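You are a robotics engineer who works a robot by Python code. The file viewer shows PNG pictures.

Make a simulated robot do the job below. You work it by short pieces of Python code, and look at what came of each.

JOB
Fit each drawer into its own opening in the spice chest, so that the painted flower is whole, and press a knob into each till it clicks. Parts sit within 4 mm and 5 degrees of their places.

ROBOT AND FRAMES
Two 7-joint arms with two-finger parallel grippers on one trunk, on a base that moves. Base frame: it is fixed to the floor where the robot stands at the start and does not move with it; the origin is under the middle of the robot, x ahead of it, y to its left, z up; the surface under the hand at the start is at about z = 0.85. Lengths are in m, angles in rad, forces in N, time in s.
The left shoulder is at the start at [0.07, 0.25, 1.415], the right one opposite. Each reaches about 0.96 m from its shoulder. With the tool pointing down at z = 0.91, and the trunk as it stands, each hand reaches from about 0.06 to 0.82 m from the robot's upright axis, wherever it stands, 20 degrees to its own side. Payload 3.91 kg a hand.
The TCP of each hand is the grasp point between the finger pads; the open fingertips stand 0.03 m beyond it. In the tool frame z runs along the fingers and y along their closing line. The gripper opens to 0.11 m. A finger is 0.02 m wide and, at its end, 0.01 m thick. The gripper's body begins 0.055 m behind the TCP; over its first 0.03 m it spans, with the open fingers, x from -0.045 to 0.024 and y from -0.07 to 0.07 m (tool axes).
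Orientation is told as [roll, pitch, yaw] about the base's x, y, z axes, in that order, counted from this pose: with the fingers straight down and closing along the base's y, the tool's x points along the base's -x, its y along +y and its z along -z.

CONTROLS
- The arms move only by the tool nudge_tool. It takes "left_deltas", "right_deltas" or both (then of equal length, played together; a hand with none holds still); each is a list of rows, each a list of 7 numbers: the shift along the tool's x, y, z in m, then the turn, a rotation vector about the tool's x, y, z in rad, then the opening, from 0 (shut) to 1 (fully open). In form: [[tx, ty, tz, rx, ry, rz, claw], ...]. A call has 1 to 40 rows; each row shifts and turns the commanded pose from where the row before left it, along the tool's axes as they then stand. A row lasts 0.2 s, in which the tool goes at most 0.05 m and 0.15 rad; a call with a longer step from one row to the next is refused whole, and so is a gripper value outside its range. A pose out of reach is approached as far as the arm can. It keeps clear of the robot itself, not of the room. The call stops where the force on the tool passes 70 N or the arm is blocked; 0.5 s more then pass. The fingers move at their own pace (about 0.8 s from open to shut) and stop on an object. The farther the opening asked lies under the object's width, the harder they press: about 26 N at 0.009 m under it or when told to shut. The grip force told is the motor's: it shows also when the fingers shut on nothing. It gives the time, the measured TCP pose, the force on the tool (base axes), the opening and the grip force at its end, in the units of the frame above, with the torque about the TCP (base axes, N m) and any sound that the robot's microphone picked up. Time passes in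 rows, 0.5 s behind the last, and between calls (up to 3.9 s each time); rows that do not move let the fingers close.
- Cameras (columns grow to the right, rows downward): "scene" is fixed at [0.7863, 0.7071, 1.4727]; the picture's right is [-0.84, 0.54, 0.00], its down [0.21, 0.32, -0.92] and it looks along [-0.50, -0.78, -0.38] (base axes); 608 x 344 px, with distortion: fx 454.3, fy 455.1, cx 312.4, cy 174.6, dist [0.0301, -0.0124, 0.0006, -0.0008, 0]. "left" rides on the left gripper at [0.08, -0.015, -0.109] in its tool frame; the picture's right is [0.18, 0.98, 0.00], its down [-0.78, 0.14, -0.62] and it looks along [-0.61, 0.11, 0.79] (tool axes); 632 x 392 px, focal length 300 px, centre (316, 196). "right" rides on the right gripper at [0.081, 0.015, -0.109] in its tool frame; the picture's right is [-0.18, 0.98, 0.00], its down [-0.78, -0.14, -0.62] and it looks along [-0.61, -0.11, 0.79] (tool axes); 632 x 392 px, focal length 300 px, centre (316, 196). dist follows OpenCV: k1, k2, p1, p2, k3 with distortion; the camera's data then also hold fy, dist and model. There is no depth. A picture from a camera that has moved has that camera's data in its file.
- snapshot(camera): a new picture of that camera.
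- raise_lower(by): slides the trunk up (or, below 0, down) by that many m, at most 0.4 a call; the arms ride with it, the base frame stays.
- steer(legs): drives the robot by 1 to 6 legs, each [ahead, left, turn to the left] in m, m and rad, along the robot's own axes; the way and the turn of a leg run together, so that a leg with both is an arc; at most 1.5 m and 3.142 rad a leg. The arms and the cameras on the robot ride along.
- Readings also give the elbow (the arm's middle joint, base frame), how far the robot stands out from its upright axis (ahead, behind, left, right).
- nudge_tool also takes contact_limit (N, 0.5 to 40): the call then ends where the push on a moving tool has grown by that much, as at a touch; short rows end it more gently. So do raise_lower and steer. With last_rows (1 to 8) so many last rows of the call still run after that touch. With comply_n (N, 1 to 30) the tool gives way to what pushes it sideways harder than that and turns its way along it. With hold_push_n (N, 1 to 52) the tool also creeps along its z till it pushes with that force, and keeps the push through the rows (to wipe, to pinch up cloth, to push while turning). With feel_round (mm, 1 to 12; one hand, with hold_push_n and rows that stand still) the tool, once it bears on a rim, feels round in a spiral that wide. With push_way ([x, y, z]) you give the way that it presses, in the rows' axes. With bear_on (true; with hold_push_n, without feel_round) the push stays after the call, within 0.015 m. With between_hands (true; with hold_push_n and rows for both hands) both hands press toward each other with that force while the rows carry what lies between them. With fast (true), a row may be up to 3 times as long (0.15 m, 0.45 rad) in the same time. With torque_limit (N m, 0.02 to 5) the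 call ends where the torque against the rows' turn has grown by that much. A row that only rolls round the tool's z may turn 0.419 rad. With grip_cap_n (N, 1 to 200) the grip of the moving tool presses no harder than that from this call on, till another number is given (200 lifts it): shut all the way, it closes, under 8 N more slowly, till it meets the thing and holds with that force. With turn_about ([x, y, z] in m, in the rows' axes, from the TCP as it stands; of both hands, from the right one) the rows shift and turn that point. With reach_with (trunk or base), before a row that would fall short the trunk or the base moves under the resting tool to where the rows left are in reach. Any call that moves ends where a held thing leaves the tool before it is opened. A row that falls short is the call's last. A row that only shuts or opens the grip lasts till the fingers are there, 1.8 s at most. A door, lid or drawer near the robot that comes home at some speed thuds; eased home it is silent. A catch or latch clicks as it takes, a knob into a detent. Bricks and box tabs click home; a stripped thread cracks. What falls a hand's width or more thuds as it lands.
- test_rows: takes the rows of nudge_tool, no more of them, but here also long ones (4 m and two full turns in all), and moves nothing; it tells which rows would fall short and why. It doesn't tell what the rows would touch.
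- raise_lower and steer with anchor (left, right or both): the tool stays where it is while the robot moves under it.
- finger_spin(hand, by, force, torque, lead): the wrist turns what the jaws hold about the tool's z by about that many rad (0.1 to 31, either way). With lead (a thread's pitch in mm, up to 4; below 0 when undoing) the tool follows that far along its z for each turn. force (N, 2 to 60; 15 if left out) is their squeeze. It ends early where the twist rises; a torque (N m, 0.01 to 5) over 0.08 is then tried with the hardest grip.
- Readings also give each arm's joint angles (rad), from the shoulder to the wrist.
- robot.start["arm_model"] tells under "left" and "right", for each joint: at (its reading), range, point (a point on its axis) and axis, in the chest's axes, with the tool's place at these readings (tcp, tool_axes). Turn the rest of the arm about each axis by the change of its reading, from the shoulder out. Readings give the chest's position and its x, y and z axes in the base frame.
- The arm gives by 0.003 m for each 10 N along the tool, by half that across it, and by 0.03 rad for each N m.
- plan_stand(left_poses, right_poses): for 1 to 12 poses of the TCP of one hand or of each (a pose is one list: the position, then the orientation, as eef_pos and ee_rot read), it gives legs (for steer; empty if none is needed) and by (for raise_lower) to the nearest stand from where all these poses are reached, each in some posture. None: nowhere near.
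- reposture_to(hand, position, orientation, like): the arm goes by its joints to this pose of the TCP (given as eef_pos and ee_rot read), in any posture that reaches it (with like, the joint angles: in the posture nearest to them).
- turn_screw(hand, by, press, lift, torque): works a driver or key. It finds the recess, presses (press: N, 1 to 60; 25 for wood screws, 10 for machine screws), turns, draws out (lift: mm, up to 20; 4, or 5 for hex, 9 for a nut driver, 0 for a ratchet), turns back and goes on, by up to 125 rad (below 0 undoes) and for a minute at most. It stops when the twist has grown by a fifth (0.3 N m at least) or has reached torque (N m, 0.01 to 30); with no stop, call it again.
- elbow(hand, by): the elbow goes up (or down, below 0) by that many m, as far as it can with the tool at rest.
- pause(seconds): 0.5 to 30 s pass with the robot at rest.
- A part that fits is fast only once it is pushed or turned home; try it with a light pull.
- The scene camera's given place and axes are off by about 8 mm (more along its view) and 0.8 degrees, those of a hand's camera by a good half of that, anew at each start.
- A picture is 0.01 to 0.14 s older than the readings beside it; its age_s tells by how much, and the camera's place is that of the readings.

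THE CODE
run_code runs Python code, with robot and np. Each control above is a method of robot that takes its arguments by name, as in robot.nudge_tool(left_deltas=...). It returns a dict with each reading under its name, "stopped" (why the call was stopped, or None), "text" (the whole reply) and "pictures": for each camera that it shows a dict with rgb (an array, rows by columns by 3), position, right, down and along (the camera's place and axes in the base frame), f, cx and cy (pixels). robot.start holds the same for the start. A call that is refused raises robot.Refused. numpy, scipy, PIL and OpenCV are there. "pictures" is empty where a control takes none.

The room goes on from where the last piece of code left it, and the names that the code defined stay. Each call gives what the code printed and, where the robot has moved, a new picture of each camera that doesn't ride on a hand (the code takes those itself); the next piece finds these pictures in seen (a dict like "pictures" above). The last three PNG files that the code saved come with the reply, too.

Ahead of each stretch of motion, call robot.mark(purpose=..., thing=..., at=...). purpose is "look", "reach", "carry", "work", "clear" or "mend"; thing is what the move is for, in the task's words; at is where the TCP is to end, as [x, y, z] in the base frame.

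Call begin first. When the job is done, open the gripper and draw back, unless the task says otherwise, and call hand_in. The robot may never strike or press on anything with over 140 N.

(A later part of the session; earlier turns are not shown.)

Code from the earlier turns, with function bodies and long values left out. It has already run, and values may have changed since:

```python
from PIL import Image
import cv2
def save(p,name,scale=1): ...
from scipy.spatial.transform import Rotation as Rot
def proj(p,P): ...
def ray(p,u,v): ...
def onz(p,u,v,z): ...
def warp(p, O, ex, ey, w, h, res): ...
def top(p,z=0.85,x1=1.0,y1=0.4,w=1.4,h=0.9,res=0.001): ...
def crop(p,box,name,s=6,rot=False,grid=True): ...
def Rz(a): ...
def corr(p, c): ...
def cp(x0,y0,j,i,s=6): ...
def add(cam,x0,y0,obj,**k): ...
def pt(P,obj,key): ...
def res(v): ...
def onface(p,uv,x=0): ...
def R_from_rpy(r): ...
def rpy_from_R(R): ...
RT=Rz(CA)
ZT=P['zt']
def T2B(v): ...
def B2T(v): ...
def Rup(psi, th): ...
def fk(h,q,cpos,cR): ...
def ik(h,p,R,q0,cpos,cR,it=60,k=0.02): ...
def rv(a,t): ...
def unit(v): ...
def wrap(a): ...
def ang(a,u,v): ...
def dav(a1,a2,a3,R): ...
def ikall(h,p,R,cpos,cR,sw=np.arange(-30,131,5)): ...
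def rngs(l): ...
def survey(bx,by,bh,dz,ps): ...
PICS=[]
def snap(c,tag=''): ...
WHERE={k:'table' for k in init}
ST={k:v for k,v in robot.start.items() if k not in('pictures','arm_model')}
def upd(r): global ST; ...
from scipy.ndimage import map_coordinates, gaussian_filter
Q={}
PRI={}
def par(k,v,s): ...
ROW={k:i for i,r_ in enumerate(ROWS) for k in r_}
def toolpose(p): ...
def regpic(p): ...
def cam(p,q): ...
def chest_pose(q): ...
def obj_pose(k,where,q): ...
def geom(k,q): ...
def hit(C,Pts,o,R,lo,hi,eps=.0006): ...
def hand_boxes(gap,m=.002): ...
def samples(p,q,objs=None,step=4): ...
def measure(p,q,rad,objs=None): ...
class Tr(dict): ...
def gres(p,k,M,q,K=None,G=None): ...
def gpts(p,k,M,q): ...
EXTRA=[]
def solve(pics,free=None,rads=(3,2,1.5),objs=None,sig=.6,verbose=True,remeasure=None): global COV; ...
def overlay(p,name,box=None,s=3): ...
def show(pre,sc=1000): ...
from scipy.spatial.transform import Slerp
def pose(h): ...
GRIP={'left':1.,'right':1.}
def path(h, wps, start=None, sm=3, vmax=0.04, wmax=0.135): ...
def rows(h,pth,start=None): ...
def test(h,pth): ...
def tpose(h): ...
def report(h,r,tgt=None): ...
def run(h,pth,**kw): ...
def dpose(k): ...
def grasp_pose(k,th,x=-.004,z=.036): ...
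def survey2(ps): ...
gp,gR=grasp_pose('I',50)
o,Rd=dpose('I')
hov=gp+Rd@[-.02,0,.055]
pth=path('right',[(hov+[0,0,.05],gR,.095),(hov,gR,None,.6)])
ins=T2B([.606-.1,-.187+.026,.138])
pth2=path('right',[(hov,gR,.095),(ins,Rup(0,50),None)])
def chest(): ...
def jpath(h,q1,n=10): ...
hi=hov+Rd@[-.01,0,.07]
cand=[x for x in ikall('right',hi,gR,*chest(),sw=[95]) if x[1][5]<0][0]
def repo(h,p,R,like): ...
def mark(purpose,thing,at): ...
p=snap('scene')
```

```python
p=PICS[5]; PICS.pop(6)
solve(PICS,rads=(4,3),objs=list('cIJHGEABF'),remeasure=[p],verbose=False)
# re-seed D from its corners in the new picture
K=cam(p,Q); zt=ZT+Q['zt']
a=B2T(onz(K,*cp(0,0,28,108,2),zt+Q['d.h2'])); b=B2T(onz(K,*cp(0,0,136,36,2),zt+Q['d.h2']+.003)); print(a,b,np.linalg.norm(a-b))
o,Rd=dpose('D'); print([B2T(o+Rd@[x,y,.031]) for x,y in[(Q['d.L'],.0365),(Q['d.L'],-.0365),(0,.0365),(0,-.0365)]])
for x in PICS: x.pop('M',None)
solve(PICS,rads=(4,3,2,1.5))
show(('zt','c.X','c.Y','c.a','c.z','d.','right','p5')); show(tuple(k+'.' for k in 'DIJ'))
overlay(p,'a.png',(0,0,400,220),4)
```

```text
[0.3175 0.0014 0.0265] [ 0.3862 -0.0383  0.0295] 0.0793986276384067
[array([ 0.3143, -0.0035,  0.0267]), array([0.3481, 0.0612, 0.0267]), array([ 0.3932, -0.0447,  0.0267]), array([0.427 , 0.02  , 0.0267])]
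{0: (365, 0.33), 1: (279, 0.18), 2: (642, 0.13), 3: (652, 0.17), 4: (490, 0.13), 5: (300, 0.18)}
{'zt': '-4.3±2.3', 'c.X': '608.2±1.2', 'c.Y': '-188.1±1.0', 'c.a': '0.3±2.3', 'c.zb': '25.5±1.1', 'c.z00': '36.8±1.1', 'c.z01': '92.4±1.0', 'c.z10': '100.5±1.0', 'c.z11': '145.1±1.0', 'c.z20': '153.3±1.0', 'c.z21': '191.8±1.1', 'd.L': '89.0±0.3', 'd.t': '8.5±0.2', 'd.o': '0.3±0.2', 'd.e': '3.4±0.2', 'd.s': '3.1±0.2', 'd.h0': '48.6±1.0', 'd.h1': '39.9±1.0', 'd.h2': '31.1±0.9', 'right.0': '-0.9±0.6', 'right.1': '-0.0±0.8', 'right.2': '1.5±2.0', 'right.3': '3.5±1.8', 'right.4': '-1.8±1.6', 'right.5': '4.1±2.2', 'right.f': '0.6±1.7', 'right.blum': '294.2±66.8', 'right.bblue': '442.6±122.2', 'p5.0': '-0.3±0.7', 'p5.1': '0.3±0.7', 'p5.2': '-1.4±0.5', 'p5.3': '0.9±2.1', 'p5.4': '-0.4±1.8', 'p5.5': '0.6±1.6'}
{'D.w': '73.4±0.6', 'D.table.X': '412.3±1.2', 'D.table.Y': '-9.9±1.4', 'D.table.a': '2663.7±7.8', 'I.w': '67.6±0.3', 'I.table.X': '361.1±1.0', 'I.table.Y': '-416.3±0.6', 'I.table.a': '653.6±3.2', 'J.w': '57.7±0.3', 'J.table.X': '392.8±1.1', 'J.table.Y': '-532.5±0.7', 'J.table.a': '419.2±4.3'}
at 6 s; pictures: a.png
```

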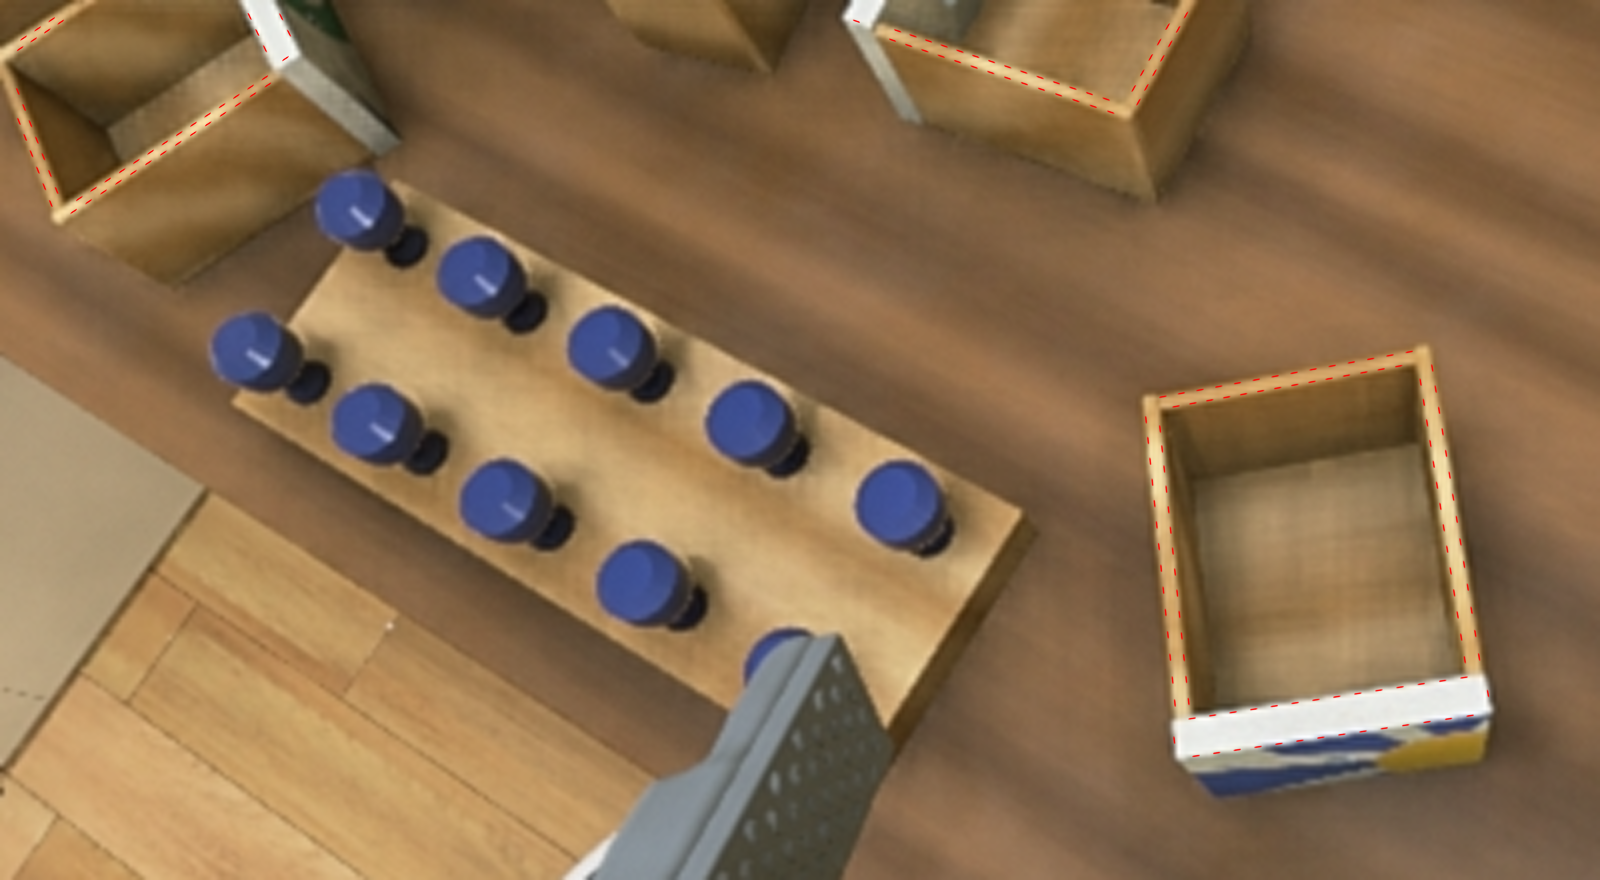

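```python
def fingers_overlay(p,name,box,s=8):
    K=cam(p,Q); o,R=toolpose(p); g=p['state'][p['cam']+'_finger_gap']/2; x0,y0,x1,y1=box
    im=cv2.resize(p['rgb'].astype(np.uint8)[y0:y1,x0:x1],None,fx=s,fy=s,interpolation=cv2.INTER_CUBIC)
    for sg in (1,-1):
        X=np.array([[.01,sg*g,-.05],[.01,sg*g,.03],[-.01,sg*g,.03],[-.01,sg*g,-.05]])@R.T+o
        uv=(proj(K,X)-[x0,y0]+.5)*s-.5
        cv2.polylines(im,[np.round(uv*16).astype(np.int32)],False,(255,0,0),1,cv2.LINE_AA,4)
    Image.fromarray(im).save(name)
fingers_overlay(PICS[5],'a.png',(130,110,530,280),4)
fingers_overlay(PICS[3],'b.png',(100,110,500,280),4)
for p in PICS[1:]:
    o,R=toolpose(p); Rc=np.stack([p['right'],p['down'],p['along']],1)
    print(p['cam'],R.T@(p['position']-o),Rot.from_matrix(R.T@Rc).as_rotvec())
gp,gR=grasp_pose('I',50); o,Rd=dpose('I')
ins=T2B([.608-.105,-.188+.026,.134])
pth2=path('right',[(gp,gR,.095),(gp+[0,0,.08],gR,None),(ins,Rup(0,50),None),(ins+RT@[.08,0,0],Rup(0,50),None)])
print(len(pth2),test('right',pth2))
```

```text
left [ 0.0804 -0.0136 -0.1076] [-0.5527 -0.4582  1.3349]
right [ 0.0797  0.0148 -0.11  ] [-0.4841 -0.5794  1.6771]
left [ 0.0808 -0.0139 -0.1096] [-0.5498 -0.4617  1.3346]
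right [ 0.0788  0.0132 -0.1097] [-0.4809 -0.575   1.6779]
right [ 0.0792  0.0159 -0.1077] [-0.4827 -0.576   1.6777]
18 every row is in reach
at 6 s; pictures: scene, a.png, b.png
```

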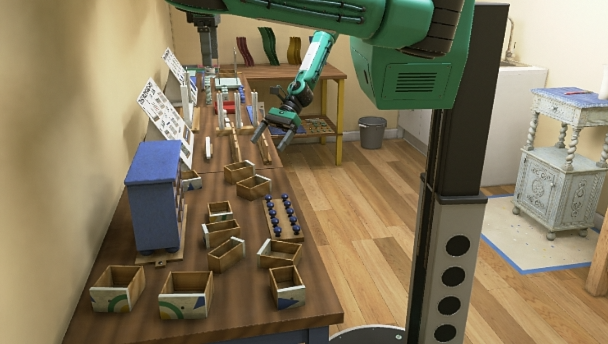

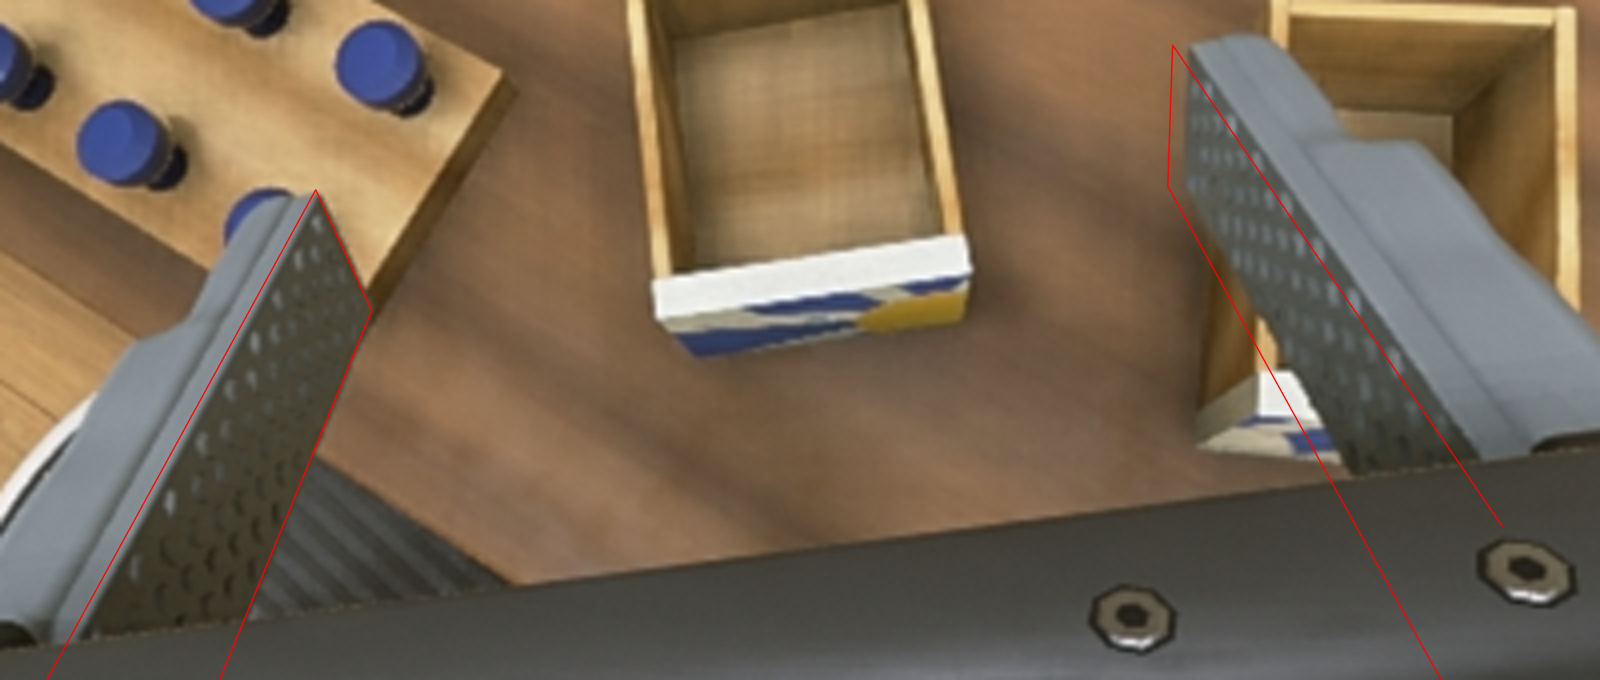

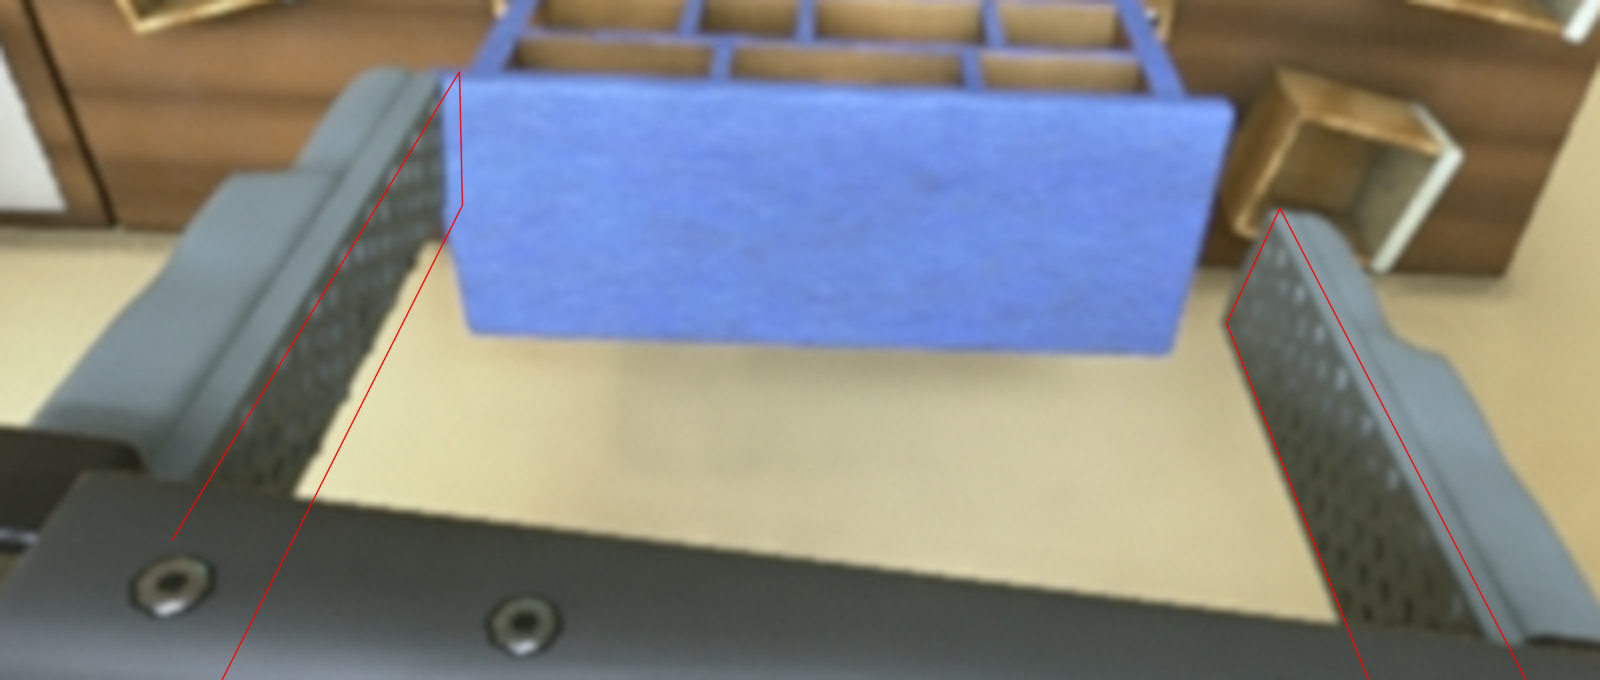

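```python
MNT={'left':(np.array([.0803,-.0148,-.109]),Rot.from_rotvec([-.551,-.460,1.335]).as_matrix()),'right':(np.array([.0803,.0148,-.109]),Rot.from_rotvec([-.4826,-.5768,1.6776]).as_matrix())}
def mount(h,q):
    t,R=MNT[h]; c=np.array([q[h+'.%d'%i] for i in range(6)])
    return t+R@c[:3],R@Rot.from_rotvec(c[3:]).as_matrix()
def tool_true(p,q):
    if 'T0' not in p:
        o,R=toolpose(p); t,Rm=MNT[p['cam']]
        Rc=Rot.from_matrix(np.stack([p['right'],p['down'],p['along']],1)).as_matrix()@Rm.T
        R2=R@Rot.from_rotvec(.4*Rot.from_matrix(R.T@Rc).as_rotvec()).as_matrix()
        p['T0']=(.75*o+.25*(p['position']-R2@t),R2)
    o,R=p['T0']; c=np.array([q['p%d.%d'%(p['id'],i)] for i in range(6)])
    return o+R@c[:3],R@Rot.from_rotvec(c[3:]).as_matrix()
def mkcam(h,o,R,q):
    t,Rm=mount(h,q); Rc=R@Rm
    return dict(position=o+R@t,right=Rc[:,0],down=Rc[:,1],along=Rc[:,2],f=300.5*(1+q[h+'.f']),cx=315.5,cy=195.5)
_cam_old=cam
def cam(p,q):
    if p['cam']=='scene': return _cam_old(p,q)
    return mkcam(p['cam'],*tool_true(p,q),q)
def regpic(p):
    if 'id' in p: return
    global NID
    NID+=1; p['id']=NID
    if p['cam']!='scene':
        for i in range(6): par('p%d.%d'%(p['id'],i),0,.0005 if i<3 else .0018)
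    f=p['rgb'].astype(np.float32)
    p['ch']={'lum':gaussian_filter(f.mean(2),.5),'blue':gaussian_filter(200*(f[...,2]-f[...,0])/(f[...,2]+f[...,0]+40),.5)}
NID=10
for p in PICS[1:]:
    for i in range(6): par('p%d.%d'%(p['id'],i),0,.0005 if i<3 else .0018)
par('f.g',0,.001); par('f.z',.03,.0005); par('f.x',.01,.0005)
FO={'right':[(-1,1,cp(130,110,316,192,4)),(-1,-1,cp(130,110,372,310,4)),(1,1,cp(130,110,1190,48,4)),(1,-1,cp(130,110,1187,190,4))],
    'left':[(-1,1,cp(100,110,442,76,4)),(-1,-1,cp(100,110,447,205,4)),(1,1,cp(100,110,1278,213,4)),(1,-1,cp(100,110,1228,318,4))]}
def fres(q):
    r=[]
    for h in FO:
        K=mkcam(h,np.zeros(3),np.eye(3),q)
        for sy,sx,uv in FO[h]: r+=list((proj(K,[sx*q['f.x'],sy*(.0551+q['f.g']),q['f.z']])-uv)/.7)
    return np.array(r)
EXTRA[:]=[fres]
solve(PICS,rads=(3,2,1.5))
show(('zt','c.X','c.Y','c.a','c.z','d.','right','left','f.','p')); show(tuple(k+'.' for k in 'I')); print(fres(Q).round(1))
```

```text
{0: (363, 0.33), 1: (280, 0.19), 2: (643, 0.13), 3: (651, 0.18), 4: (490, 0.13), 5: (299, 0.16)}
{'zt': '-5.4±1.6', 'c.X': '608.2±0.7', 'c.Y': '-187.3±0.4', 'c.a': '-0.5±1.5', 'c.zb': '25.4±1.1', 'c.z00': '36.8±1.1', 'c.z01': '92.4±1.0', 'c.z10': '100.5±1.0', 'c.z11': '145.2±1.0', 'c.z20': '153.3±1.0', 'c.z21': '191.7±1.0', 'd.L': '89.0±0.2', 'd.t': '8.5±0.2', 'd.o': '0.3±0.2', 'd.e': '3.5±0.2', 'd.s': '3.1±0.2', 'd.h0': '48.6±1.0', 'd.h1': '39.8±1.0', 'd.h2': '31.0±0.9', 'left.0': '-0.3±0.4', 'left.1': '-2.1±0.5', 'left.2': '-3.3±1.3', 'left.3': '4.1±1.8', 'left.4': '2.5±1.8', 'left.5': '0.3±1.4', 'left.f': '0.2±1.5', 'left.blum': '558.8±56.5', 'left.bblue': '708.6±100.0', 'right.0': '-0.9±0.3', 'right.1': '-0.4±0.4', 'right.2': '3.3±1.3', 'right.3': '3.3±1.4', 'right.4': '-1.7±1.2', 'right.5': '4.3±1.3', 'right.f': '-0.1±1.5',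 'right.blum': '296.2±67.1', 'right.bblue': '438.1±121.8', 'p1.0': '0.1±0.4', 'p1.1': '-0.1±0.5', 'p1.2': '0.4±0.4', 'p1.3': '0.2±1.4', 'p1.4': '0.8±1.4', 'p1.5': '0.3±1.3', 'p2.0': '-0.7±0.4', 'p2.1': '0.5±0.4', 'p2.2': '0.2±0.4', 'p2.3': '-0.5±1.2', 'p2.4': '-1.0±1.3', 'p2.5': '0.6±1.1', 'p3.0': '0.2±0.4', 'p3.1': '-0.5±0.4', 'p3.2': '-0.1±0.4', 'p3.3': '0.5±1.4', 'p3.4': '-0.1±1.4', 'p3.5': '-1.1±1.3', 'p4.0': '-0.0±0.4', 'p4.1': '-0.1±0.4', 'p4.2': '-0.1±0.4', 'p4.3': '-0.3±1.3', 'p4.4': '0.4±1.4', 'p4.5': '0.3±1.1', 'p5.0': '0.2±0.4', 'p5.1': '-0.0±0.4', 'p5.2': '-0.5±0.4', 'p5.3': '-0.5±1.4', 'p5.4': '0.7±1.6', 'p5.5': '0.9±1.1', 'f.g': '0.5±0.4', 'f.z': '29.9±0.4', 'f.x': '9.6±0.2'}
{'I.w': '67.6±0.3', 'I.table.X': '361.0±0.6', 'I.table.Y': '-415.3±0.4', 'I.table.a': '653.1±2.7'}
[ 0.3  0.7 -0.2  0.5  0.1 -0.2 -1.  -1.8  0.3 -0.5  0.  -0.1  0.5 -0.5 -0.   1.9]
at 6 s; pictures: none, as the robot has not moved
```

```python
gp,gR=grasp_pose('I',50); o,Rd=dpose('I')
mark('reach','drawer',gp)
pth=path('right',[(gp+Rd@[-.012,0,.045],gR,.09,.8),(gp,gR,None,.4)])
r=run('right',pth)
p=snap('right','preI'); solve(PICS,rads=(3,2,1.5),remeasure=[p])
o,Rd=dpose('I'); tp,tR=tool_true(p,Q)
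print('tcp in drawer',Rd.T@(tp-o),'yaw',np.degrees(Rot.from_matrix(Rd.T@tR@(RT.T@Rup(0,50)).T).as_rotvec()))
show(('zt','d.','right','I.'))
overlay(p,'a.png',s=2)
```

```text
right stop=None T=[ 0.3572 -0.4179  0.0313] gap=0.0900 F=[0.3 0.4 0. ] q=[ 0.82  1.17 -1.97  1.92 -1.09 -0.33 -1.08] elb=[ 0.12 -0.71  0.44] err mm=[-0.6 -0.1  0.7] deg=[ 0.29 -0.02  0.08]
    time: 8.4 | right joints allow a turn about the tool's z of: [6.283, -2.094]
{0: (363, 0.34), 1: (280, 0.2), 2: (643, 0.13), 3: (651, 0.18), 4: (490, 0.14), 5: (299, 0.16), 11: (154, 0.21)}
tcp in drawer [-0.004  -0.0004  0.0372] yaw [ 0.1885 -0.2113 -0.0958]
{'zt': '-5.5±1.5', 'd.L': '89.1±0.2', 'd.t': '8.6±0.1', 'd.o': '0.0±0.1', 'd.e': '3.4±0.2', 'd.s': '3.2±0.1', 'd.h0': '48.7±1.0', 'd.h1': '39.6±1.0', 'd.h2': '31.1±0.9', 'I.w': '67.9±0.2', 'I.table.X': '360.8±0.5', 'I.table.Y': '-415.2±0.4', 'I.table.a': '654.1±1.8', 'right.0': '-0.9±0.3', 'right.1': '-0.4±0.4', 'right.2': '3.2±1.2', 'right.3': '3.9±1.3', 'right.4': '-1.9±1.1', 'right.5': '4.6±1.3', 'right.f': '-0.2±1.4', 'right.blum': '256.2±37.5', 'right.bblue': '439.7±121.7'}
at 8 s; pictures: scene, a.png
```

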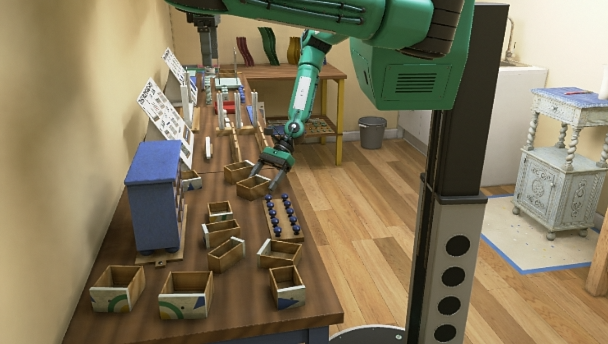

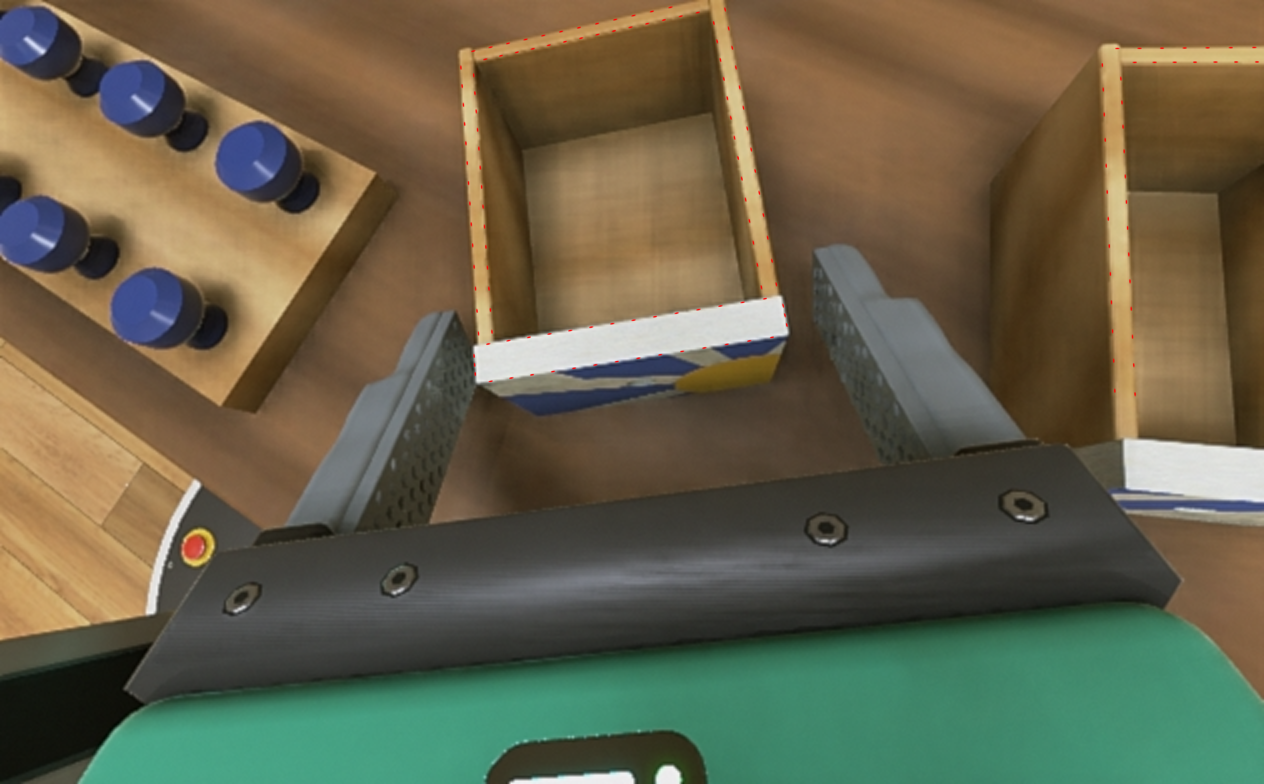

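```python
HELD={}
_obj_pose0=obj_pose
def held_rel(k,where,q):
    h,t,Rr=HELD[k,where]; n=k+'.'+where+'.'
    return t+Rr@[q[n+'x'],q[n+'y'],q[n+'z']],Rr@Rot.from_rotvec([q[n+'r'],q[n+'p'],q[n+'a']]).as_matrix()
def obj_pose(k,where,q,p=None):
    if k!='c' and where.startswith('held'):
        h=HELD[k,where][0]
        if p is None: o,R=pose(h)
        elif p['cam']==h: o,R=tool_true(p,q)
        else:
            s=p['state']; o,R=np.array(s[h+'_eef_pos']),R_from_rpy(s[h+'_ee_rot'])
        t,Rr=held_rel(k,where,q); return o+R@t,R@Rr
    return _obj_pose0(k,where,q)
def gpts(p,k,M,q):
    o,R=obj_pose(k,p['placed'].get(k,'c'),q,p); E=geom(k,q)[0]
    a=np.array([x[0] for x in E]); b=np.array([x[1] for x in E]); ei=M[:,0].astype(int)
    return (a[ei]+M[:,1:2]*(b[ei]-a[ei]))@R.T+o
def samples(p,q,objs=None,step=4):
    K=cam(p,q); occ=[]; G={}
    pl=dict(p['placed']); pl['c']='c'
    for k,wh in pl.items():
        o,R=obj_pose(k,wh,q,p); E,B=geom(k,q); G[k]=(o,R,E)
        occ+=[(o,R,lo,hi) for lo,hi in B]
    for h in ('left','right'):
        s=p['state']; o,R=np.array(s[h+'_eef_pos']),R_from_rpy(s[h+'_ee_rot'])
        occ+=[(o,R,lo,hi) for lo,hi in hand_boxes(s[h+'_finger_gap']+.003,.001)]
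        if h!=p['cam']: occ+=[(o,R,(-.05,-.05,-.26),(.1,.05,-.09))]
    out={}; Hh,Ww=p['rgb'].shape[:2]
    for k in (objs or pl):
        o,R,E=G[k]; rows_=[]
        if k!='c' and pl[k].startswith('held') and HELD[k,pl[k]][0]!=p['cam']: continue
        if k!='c' and pl[k].startswith('in') and not p.get('use_in'): continue
        for ei,(a,b,ins,t) in enumerate(E):
            if k=='c' and ei<40 and pl['ABCDEFGHIJ'[ei//4]].startswith('in') and not p.get('use_filled'): continue
            a,b=o+R@a,o+R@b
            if t=='front' and (K['position']-o)@R[:,0]>-.25*np.linalg.norm(K['position']-o): continue
            uv=proj(K,np.array([a,b]))
            if np.isnan(uv).any(): continue
            ln=np.linalg.norm(uv[1]-uv[0])
            if ln<6 or ln>3000: continue
            n=int(min(14,max(1,(ln-5)//step))); ts=(2.5+(np.arange(n)+.5)/n*(ln-5))/ln
            X=a+ts[:,None]*(b-a); u=proj(K,X); tg=(uv[1]-uv[0])/ln; nr=np.array([-tg[1],tg[0]])
            di=(proj(K,X+R@np.array(ins)*.001)-u)@nr
            for i in range(n): rows_.append((ei,ts[i],*X[i],*u[i],*(nr*np.sign(di[i])),abs(di[i]),{'lum':0,'blue':1,'front':2}[t]))
        if not rows_: continue
        A=np.array(rows_); ok=(A[:,5]>3)&(A[:,5]<Ww-4)&(A[:,6]>3)&(A[:,6]<Hh-4)&(A[:,9]>.1)
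        for o_,R_,lo,hi in occ: ok&=~hit(K['position'],A[:,2:5],o_,R_,lo,hi)
        if ok.sum(): out[k]=A[ok]
    return out
def take(h,k,p):
    o,Rd=dpose(k); tp,tR=tool_true(p,Q); wh='held%d'%len(HELD)
    t=tR.T@(o-tp); t[1]=0
    HELD[k,wh]=(h,t,tR.T@Rd); WHERE[k]=wh
    for n,s in zip('xyzrpa',(.001,.0005,.0004,.004,.006,.02)): par(k+'.'+wh+'.'+n,0,s)
def grip(h,gap,**kw):
    r=upd(robot.nudge_tool(**{h+'_deltas':[[0,0,0,0,0,0,max(0.,gap/.11)]]},**kw)); GRIP[h]=max(0.,gap/.11); report(h,r); print('    grip force',ST[h+'_gripper_force']); return r
def slot(k,out,dz=.002,dy=0):
    o,R=chest_pose(Q); return o+R@[-out,(Q['c.%sl'%k]+Q['c.%sr'%k])/2+dy,Q['c.z%d0'%ROW[k]]+dz],R
def tool_for(k,o,R):
    t,Rr=held_rel(k,WHERE[k],Q); Rt=R@Rr.T; return o-Rt@t,Rt
def inslot(k,p):
    o,R=obj_pose(k,WHERE[k],Q,p); so,sR=slot(k,0,0)
    print(k,'front',(sR.T@(o-so)*1000).round(1),'back',(sR.T@(o+R[:,0]*Q['d.L']-so)*1000).round(1),'rpy deg',np.degrees(Rot.from_matrix(sR.T@R).as_rotvec()).round(2))
pre=PICS[-1]
grip('right',Q['I.w']-.010)
take('right','I',pre)
a=tool_for('I',*slot('I',.089+.012)); p0,R0_=pose('right')
mark('carry','drawer',tool_for('I',*slot('I',.029))[0])
pth=path('right',[(p0+[0,0,.03],R0_,None,.6),(p0+RT@[.01,.03,.085],R0_,None),(a[0]+RT@[-.03,0,.004],a[1],None),(a[0],a[1],None,.4)])
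print(test('right',pth))
r=run('right',pth)
p=snap('right','insI'); regpic(p); overlay(p,'a.png',s=2)
```

```text
right stop=None T=[ 0.3574 -0.4176  0.0313] gap=0.0681 F=[ 0.3 -0.1  0.4] q=[ 0.83  1.17 -1.98  1.92 -1.06 -0.34 -1.11] elb=[ 0.12 -0.71  0.43]
    time: 8.9 | right joints allow a turn about the tool's z of: [6.283, -2.094]
    grip force 25.6
every row is in reach
right stop=None T=[ 0.5025 -0.161   0.1344] gap=0.0681 F=[-0.2  0.2  0. ] q=[ 1.02  0.39 -1.87  1.95 -0.   -1.43 -1.38] elb=[ 0.34 -0.52  0.36] err mm=[-0.5 -0.1  0.2] deg=[ 0.07 -0.21 -0.15]
    time: 12.8 | right joints allow a turn about the tool's z of: [4.363, -2.269]
at 13 s; pictures: scene, a.png
```

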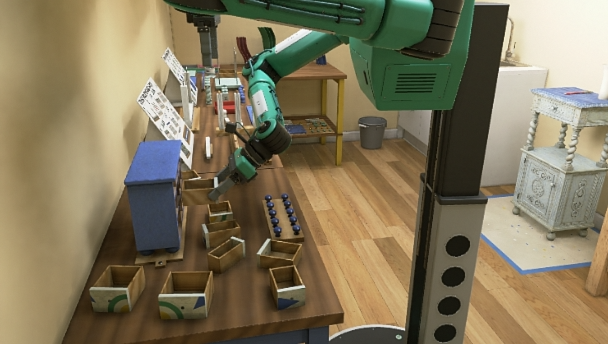

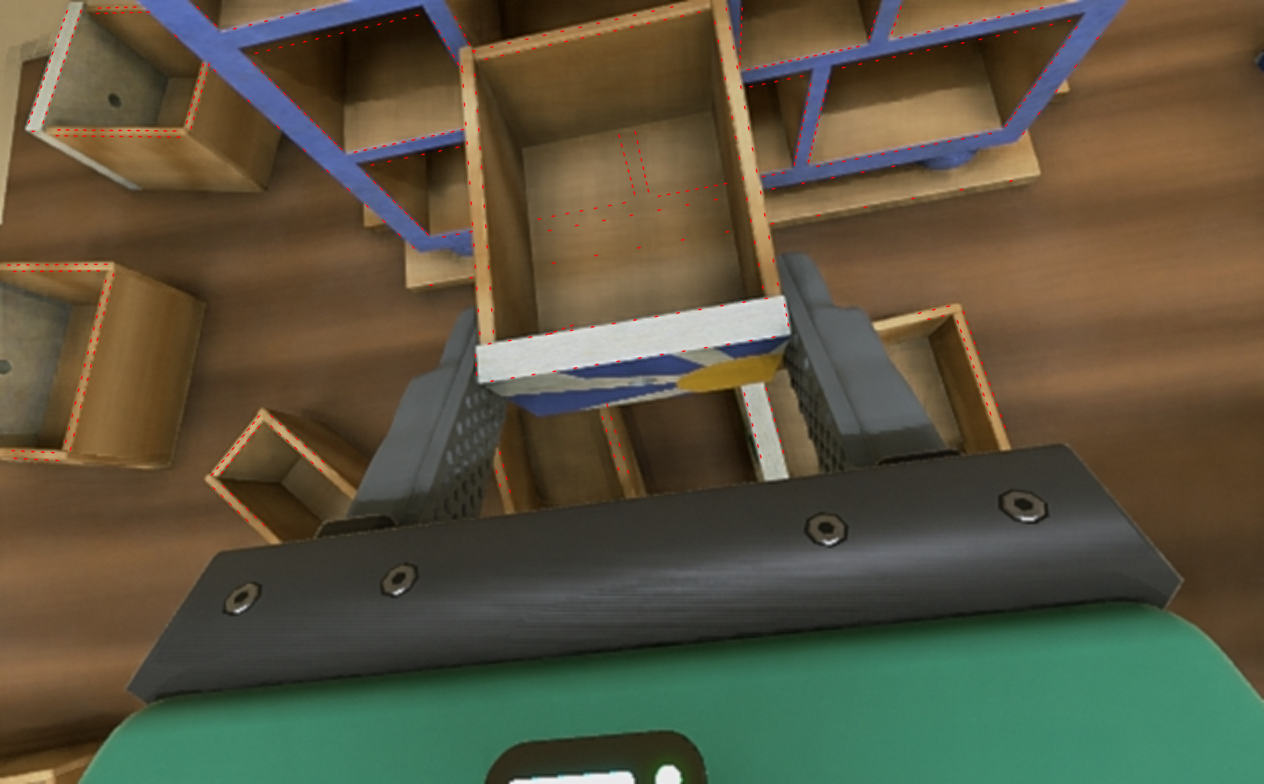

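```python
_geom0=geom
def geom(k,q):
    E,B=_geom0(k,q)
    if k!='c': w=q[k+'.w']/2; B=B+[((0,-w,0),(q['d.L'],w,.003))]
    return E,B
p=PICS[-1]
for i in range(3):
    for j in range(2): PRI['c.z%d%d'%(i,j)]=(Q['c.z%d%d'%(i,j)],.004)
solve(PICS,rads=(4,3,2,1.5),remeasure=[p]); solve(PICS,rads=(2,1.5))
show(('zt','c.','d.','right','I.','p%d'%p['id'])); inslot('I',p)
overlay(p,'a.png',(60,0,580,160),3)
```

```text
{0: (363, 0.33), 1: (280, 0.23), 2: (643, 0.15), 3: (651, 0.18), 4: (490, 0.15), 5: (299, 0.17), 11: (154, 0.2), 12: (574, 0.17)}
{0: (363, 0.33), 1: (282, 0.22), 2: (656, 0.15), 3: (662, 0.18), 4: (504, 0.15), 5: (304, 0.18), 11: (154, 0.2), 12: (574, 0.17)}
{'zt': '-5.5±0.7', 'c.X': '608.0±0.5', 'c.Y': '-187.3±0.3', 'c.a': '-0.8±1.3', 'c.W': '260.4±0.4', 'c.zb': '26.7±0.9', 'c.H': '211.5±0.9', 'c.to': '9.2±3.0', 'c.D': '98.8±0.5', 'c.tw': '280.4±0.5', 'c.tt': '9.0±3.0', 'c.pw': '297.6±5.0', 'c.pf': '6.1±0.5', 'c.pt': '6.0±1.3', 'c.z00': '36.5±0.8', 'c.z01': '94.0±0.7', 'c.z10': '99.4±0.7', 'c.z11': '146.9±0.7', 'c.z20': '152.7±0.7', 'c.z21': '192.6±0.8', 'c.Ar': '-120.5±0.3', 'c.Al': '-43.7±0.2', 'c.Jr': '-38.7±0.2', 'c.Jl': '22.1±0.4', 'c.Br': '26.7±0.5', 'c.Bl': '119.4±0.3', 'c.Cr': '-120.2±0.4', 'c.Cl': '-60.0±0.2', 'c.Er': '-54.6±0.2', 'c.El': '-14.4±0.2', 'c.Ir': '-8.9±0.4', 'c.Il': '61.5±0.2', 'c.Fr': '67.2±0.2', 'c.Fl': '119.3±0.2', 'c.Dr': '-120.2±0.4', 'c.Dl': '-44.1±0.4', 'c.Hr': '-38.6±0.4', 'c.Hl': '49.6±0.4', 'c.Gr': '54.9±0.4', 'c.Gl': '119.2±0.3', 'd.L': '89.1±0.1', 'd.t': '8.6±0.1', 'd.o': '-0.0±0.1', 'd.e': '3.5±0.1', 'd.s': '3.3±0.1', 'd.h0': '48.5±0.7', 'd.h1': '39.5±0.7', 'd.h2': '30.7±0.7', 'I.w': '67.9±0.1', 'I.table.X': '360.9±0.4', 'I.table.Y': '-415.2±0.3', 'I.table.a': '653.9±1.7', 'right.0': '-0.8±0.2', 'right.1': '-0.5±0.3', 'right.2':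 '3.5±0.8', 'right.3': '3.4±1.0', 'right.4': '-2.1±0.9', 'right.5': '4.7±1.2', 'right.f': '-0.5±1.3', 'right.blum': '253.7±34.5', 'right.bblue': '761.0±55.7', 'I.held0.x': '0.2±0.5', 'I.held0.y': '-0.2±0.3', 'I.held0.z': '0.0±0.4', 'I.held0.r': '2.4±3.2', 'I.held0.p': '-4.9±2.9', 'I.held0.a': '2.8±2.3', 'p12.0': '-0.1±0.3', 'p12.1': '0.5±0.3', 'p12.2': '-0.0±0.3', 'p12.3': '1.0±1.2', 'p12.4': '-0.6±1.2', 'p12.5': '-0.3±0.9'}
I front [-100.7   -0.5    2.8] back [-11.6  -0.3   3.5] rpy deg [ 0.28 -0.44  0.14]
at 13 s; pictures: a.png
```

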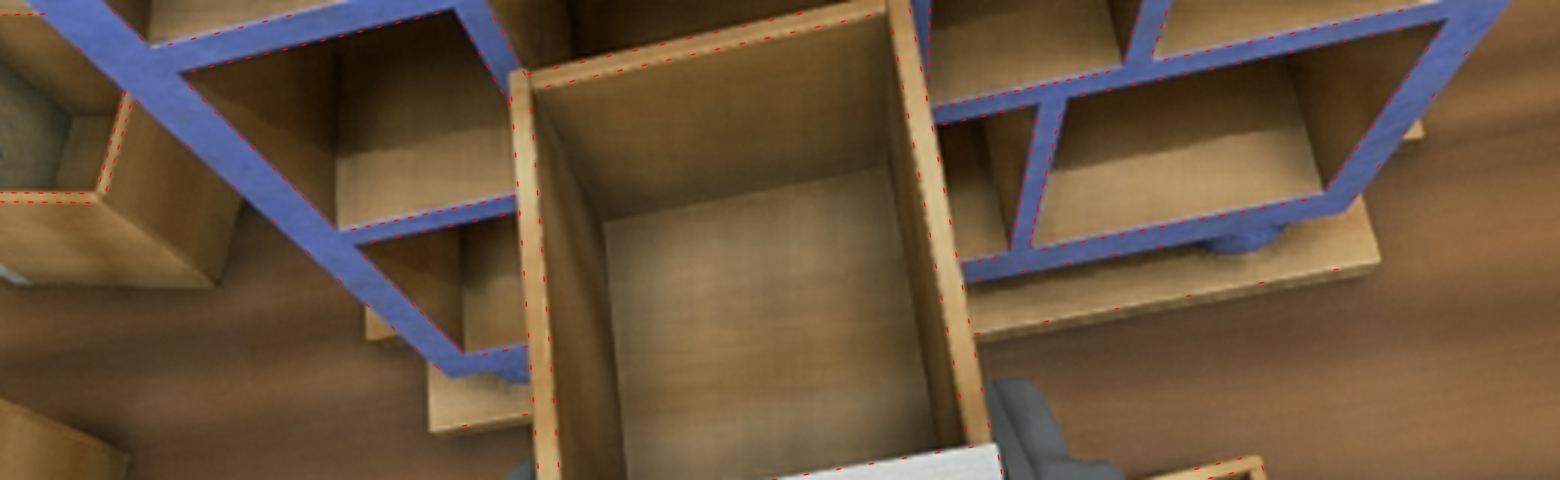

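```python
def boxover(p,ks,name,box,s=6):
    K=cam(p,Q); x0,y0,x1,y1=box
    im=cv2.resize(p['rgb'].astype(np.uint8)[y0:y1,x0:x1],None,fx=s,fy=s,interpolation=cv2.INTER_CUBIC)
    im=np.clip(255*(im/255.)**.7,0,255).astype(np.uint8)
    for k in ks:
        o,R=obj_pose(k,p['placed'][k],Q,p); w=Q[k+'.w']/2; L=Q['d.L']
        for x,y in [(0,w),(0,-w),(L,w),(L,-w)]:
            for z,c in [(0,(255,0,0)),(-.003,(0,255,255))]:
                u=(proj(K,o+R@[x,y,z])-[x0,y0]+.5)*s-.5; cv2.circle(im,tuple(np.round(u).astype(int)),2,c,-1)
    Image.fromarray(im).save(name)
boxover(PICS[5],'GH','a.png',(190,0,610,80),4)
boxover(PICS[6],'I','b.png',(230,140,400,220),8)
boxover(PICS[7],'ABE','c.png',(0,0,200,280),4)
```

```text
at 13 s; pictures: a.png, b.png, c.png
```

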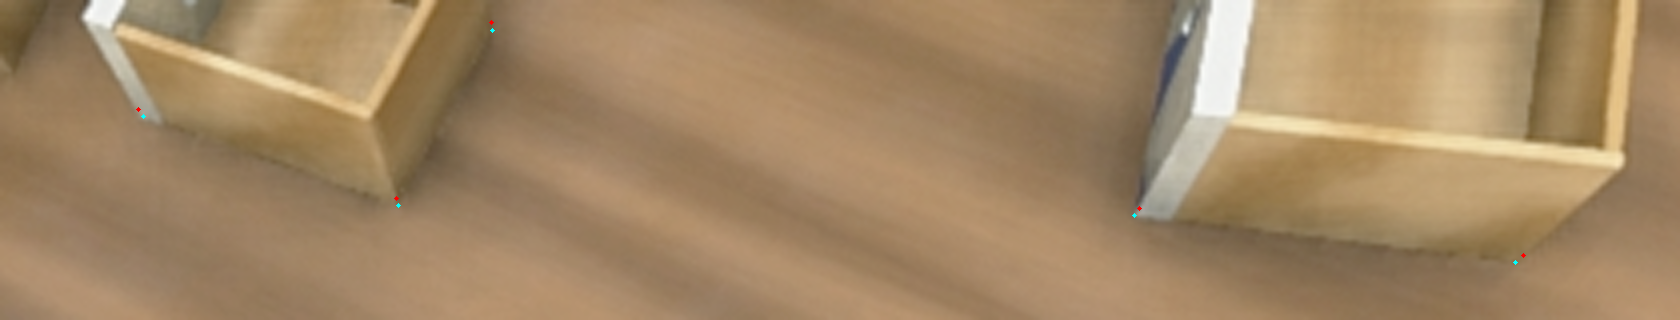

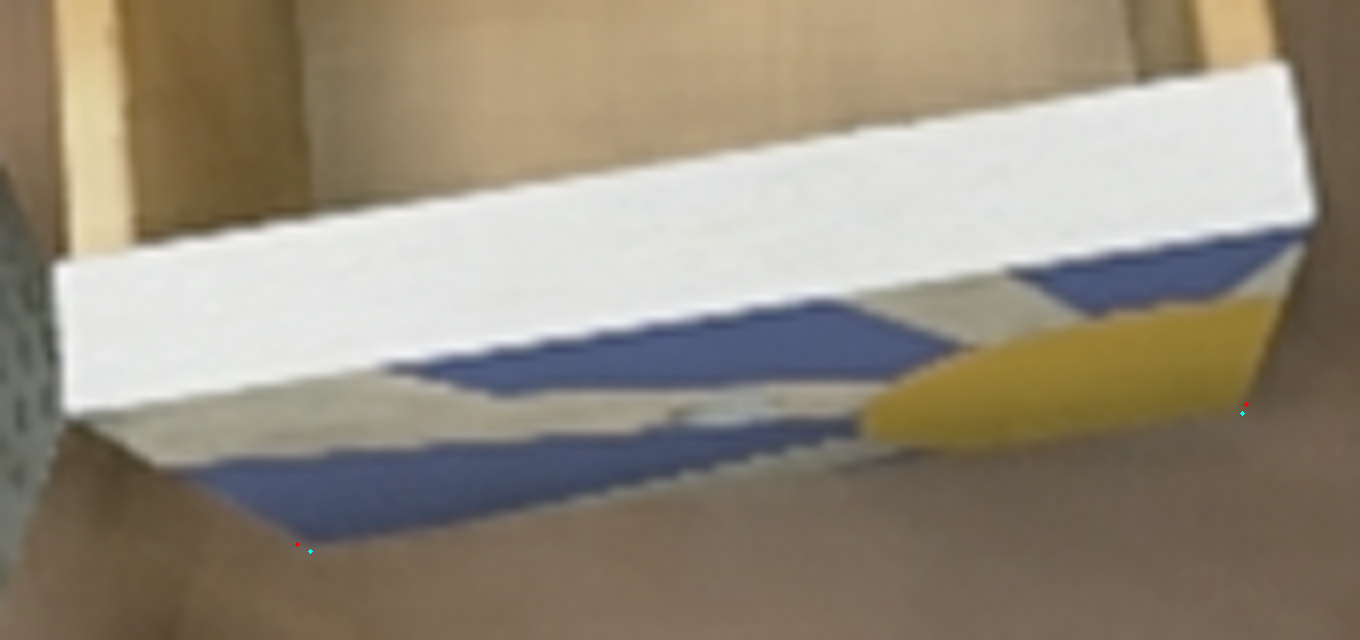

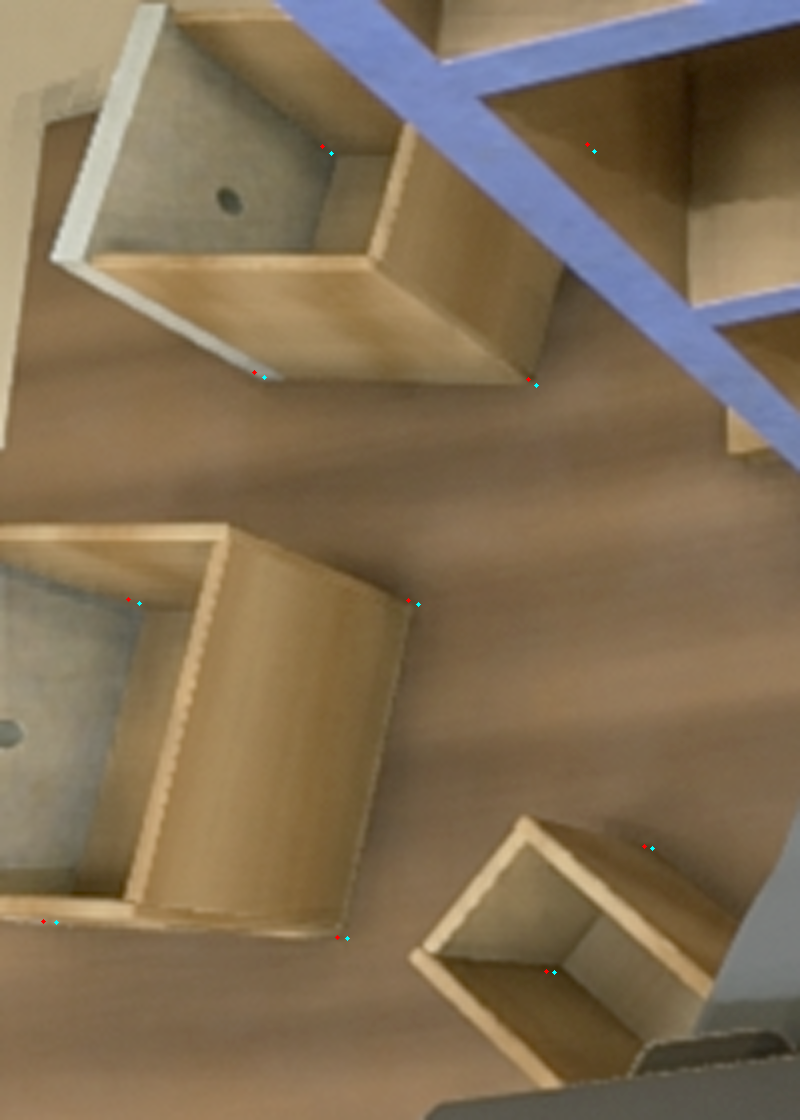

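```python
_geom1=geom
def geom(k,q):
    E,B=_geom1(k,q)
    return (E if k=='c' else E[:-1]),B
dz=-.0075-Q['zt']
par('zt',-.0075,.0003)
for n in ['d.h0','d.h1','d.h2','c.zb','c.H','c.pt']+['c.z%d%d'%(i,j) for i in range(3) for j in range(2)]: par(n,Q[n]-dz,.004)
h_,t_,R_=HELD['I','held0']; HELD['I','held0']=(h_,t_+R_@[0,0,dz],R_)
solve(PICS,rads=(2,1.5))
show(('zt','c.z','d.')); p=PICS[-1]; inslot('I',p)
def insert(h,k,p,out=.029,lim=6):
    st_=tool_true(p,Q)
    a=tool_for(k,*slot(k,.089+.005,.0025)); b=tool_for(k,*slot(k,.075,.0025)); c=tool_for(k,*slot(k,out,.001))
    pth=path(h,[(*a,None,.12),(*b,None,.12),(*c,None,.12)],start=st_,sm=1)
    mark('carry','drawer',c[0])
    r=upd(robot.nudge_tool(**{h+'_deltas':rows(h,pth,st_)},contact_limit=lim)); report(h,r,c); return r
r=insert('right','I',p)
p=snap('right','inI'); regpic(p); overlay(p,'a.png',s=2)
```

```text
{0: (351, 0.31), 1: (282, 0.22), 2: (643, 0.15), 3: (655, 0.18), 4: (502, 0.15), 5: (304, 0.17), 11: (154, 0.2), 12: (573, 0.17)}
{'zt': '-7.5±0.3', 'c.zb': '28.7±0.9', 'c.z00': '38.4±0.9', 'c.z01': '95.9±0.8', 'c.z10': '101.4±0.8', 'c.z11': '148.9±0.8', 'c.z20': '154.7±0.8', 'c.z21': '194.6±0.8', 'd.L': '89.1±0.1', 'd.t': '8.6±0.1', 'd.o': '-0.0±0.1', 'd.e': '3.5±0.1', 'd.s': '3.3±0.1', 'd.h0': '50.4±0.8', 'd.h1': '41.5±0.8', 'd.h2': '32.7±0.8'}
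I front [-100.7   -0.5    0.8] back [-11.6  -0.3   1.5] rpy deg [ 0.27 -0.44  0.14]
right stop=None T=[ 0.5744 -0.1616  0.1366] gap=0.0681 F=[-2.1  0.8  2.8] q=[ 1.07  0.36 -1.82  1.78  0.09 -1.29 -1.44] elb=[ 0.36 -0.51  0.37] err mm=[-0.6 -0.9  2.6] deg=[-0.16  0.08  0.04]
    time: 16.5 | right joints allow a turn about the tool's z of: [4.014, -2.269]
at 17 s; pictures: scene, a.png
```

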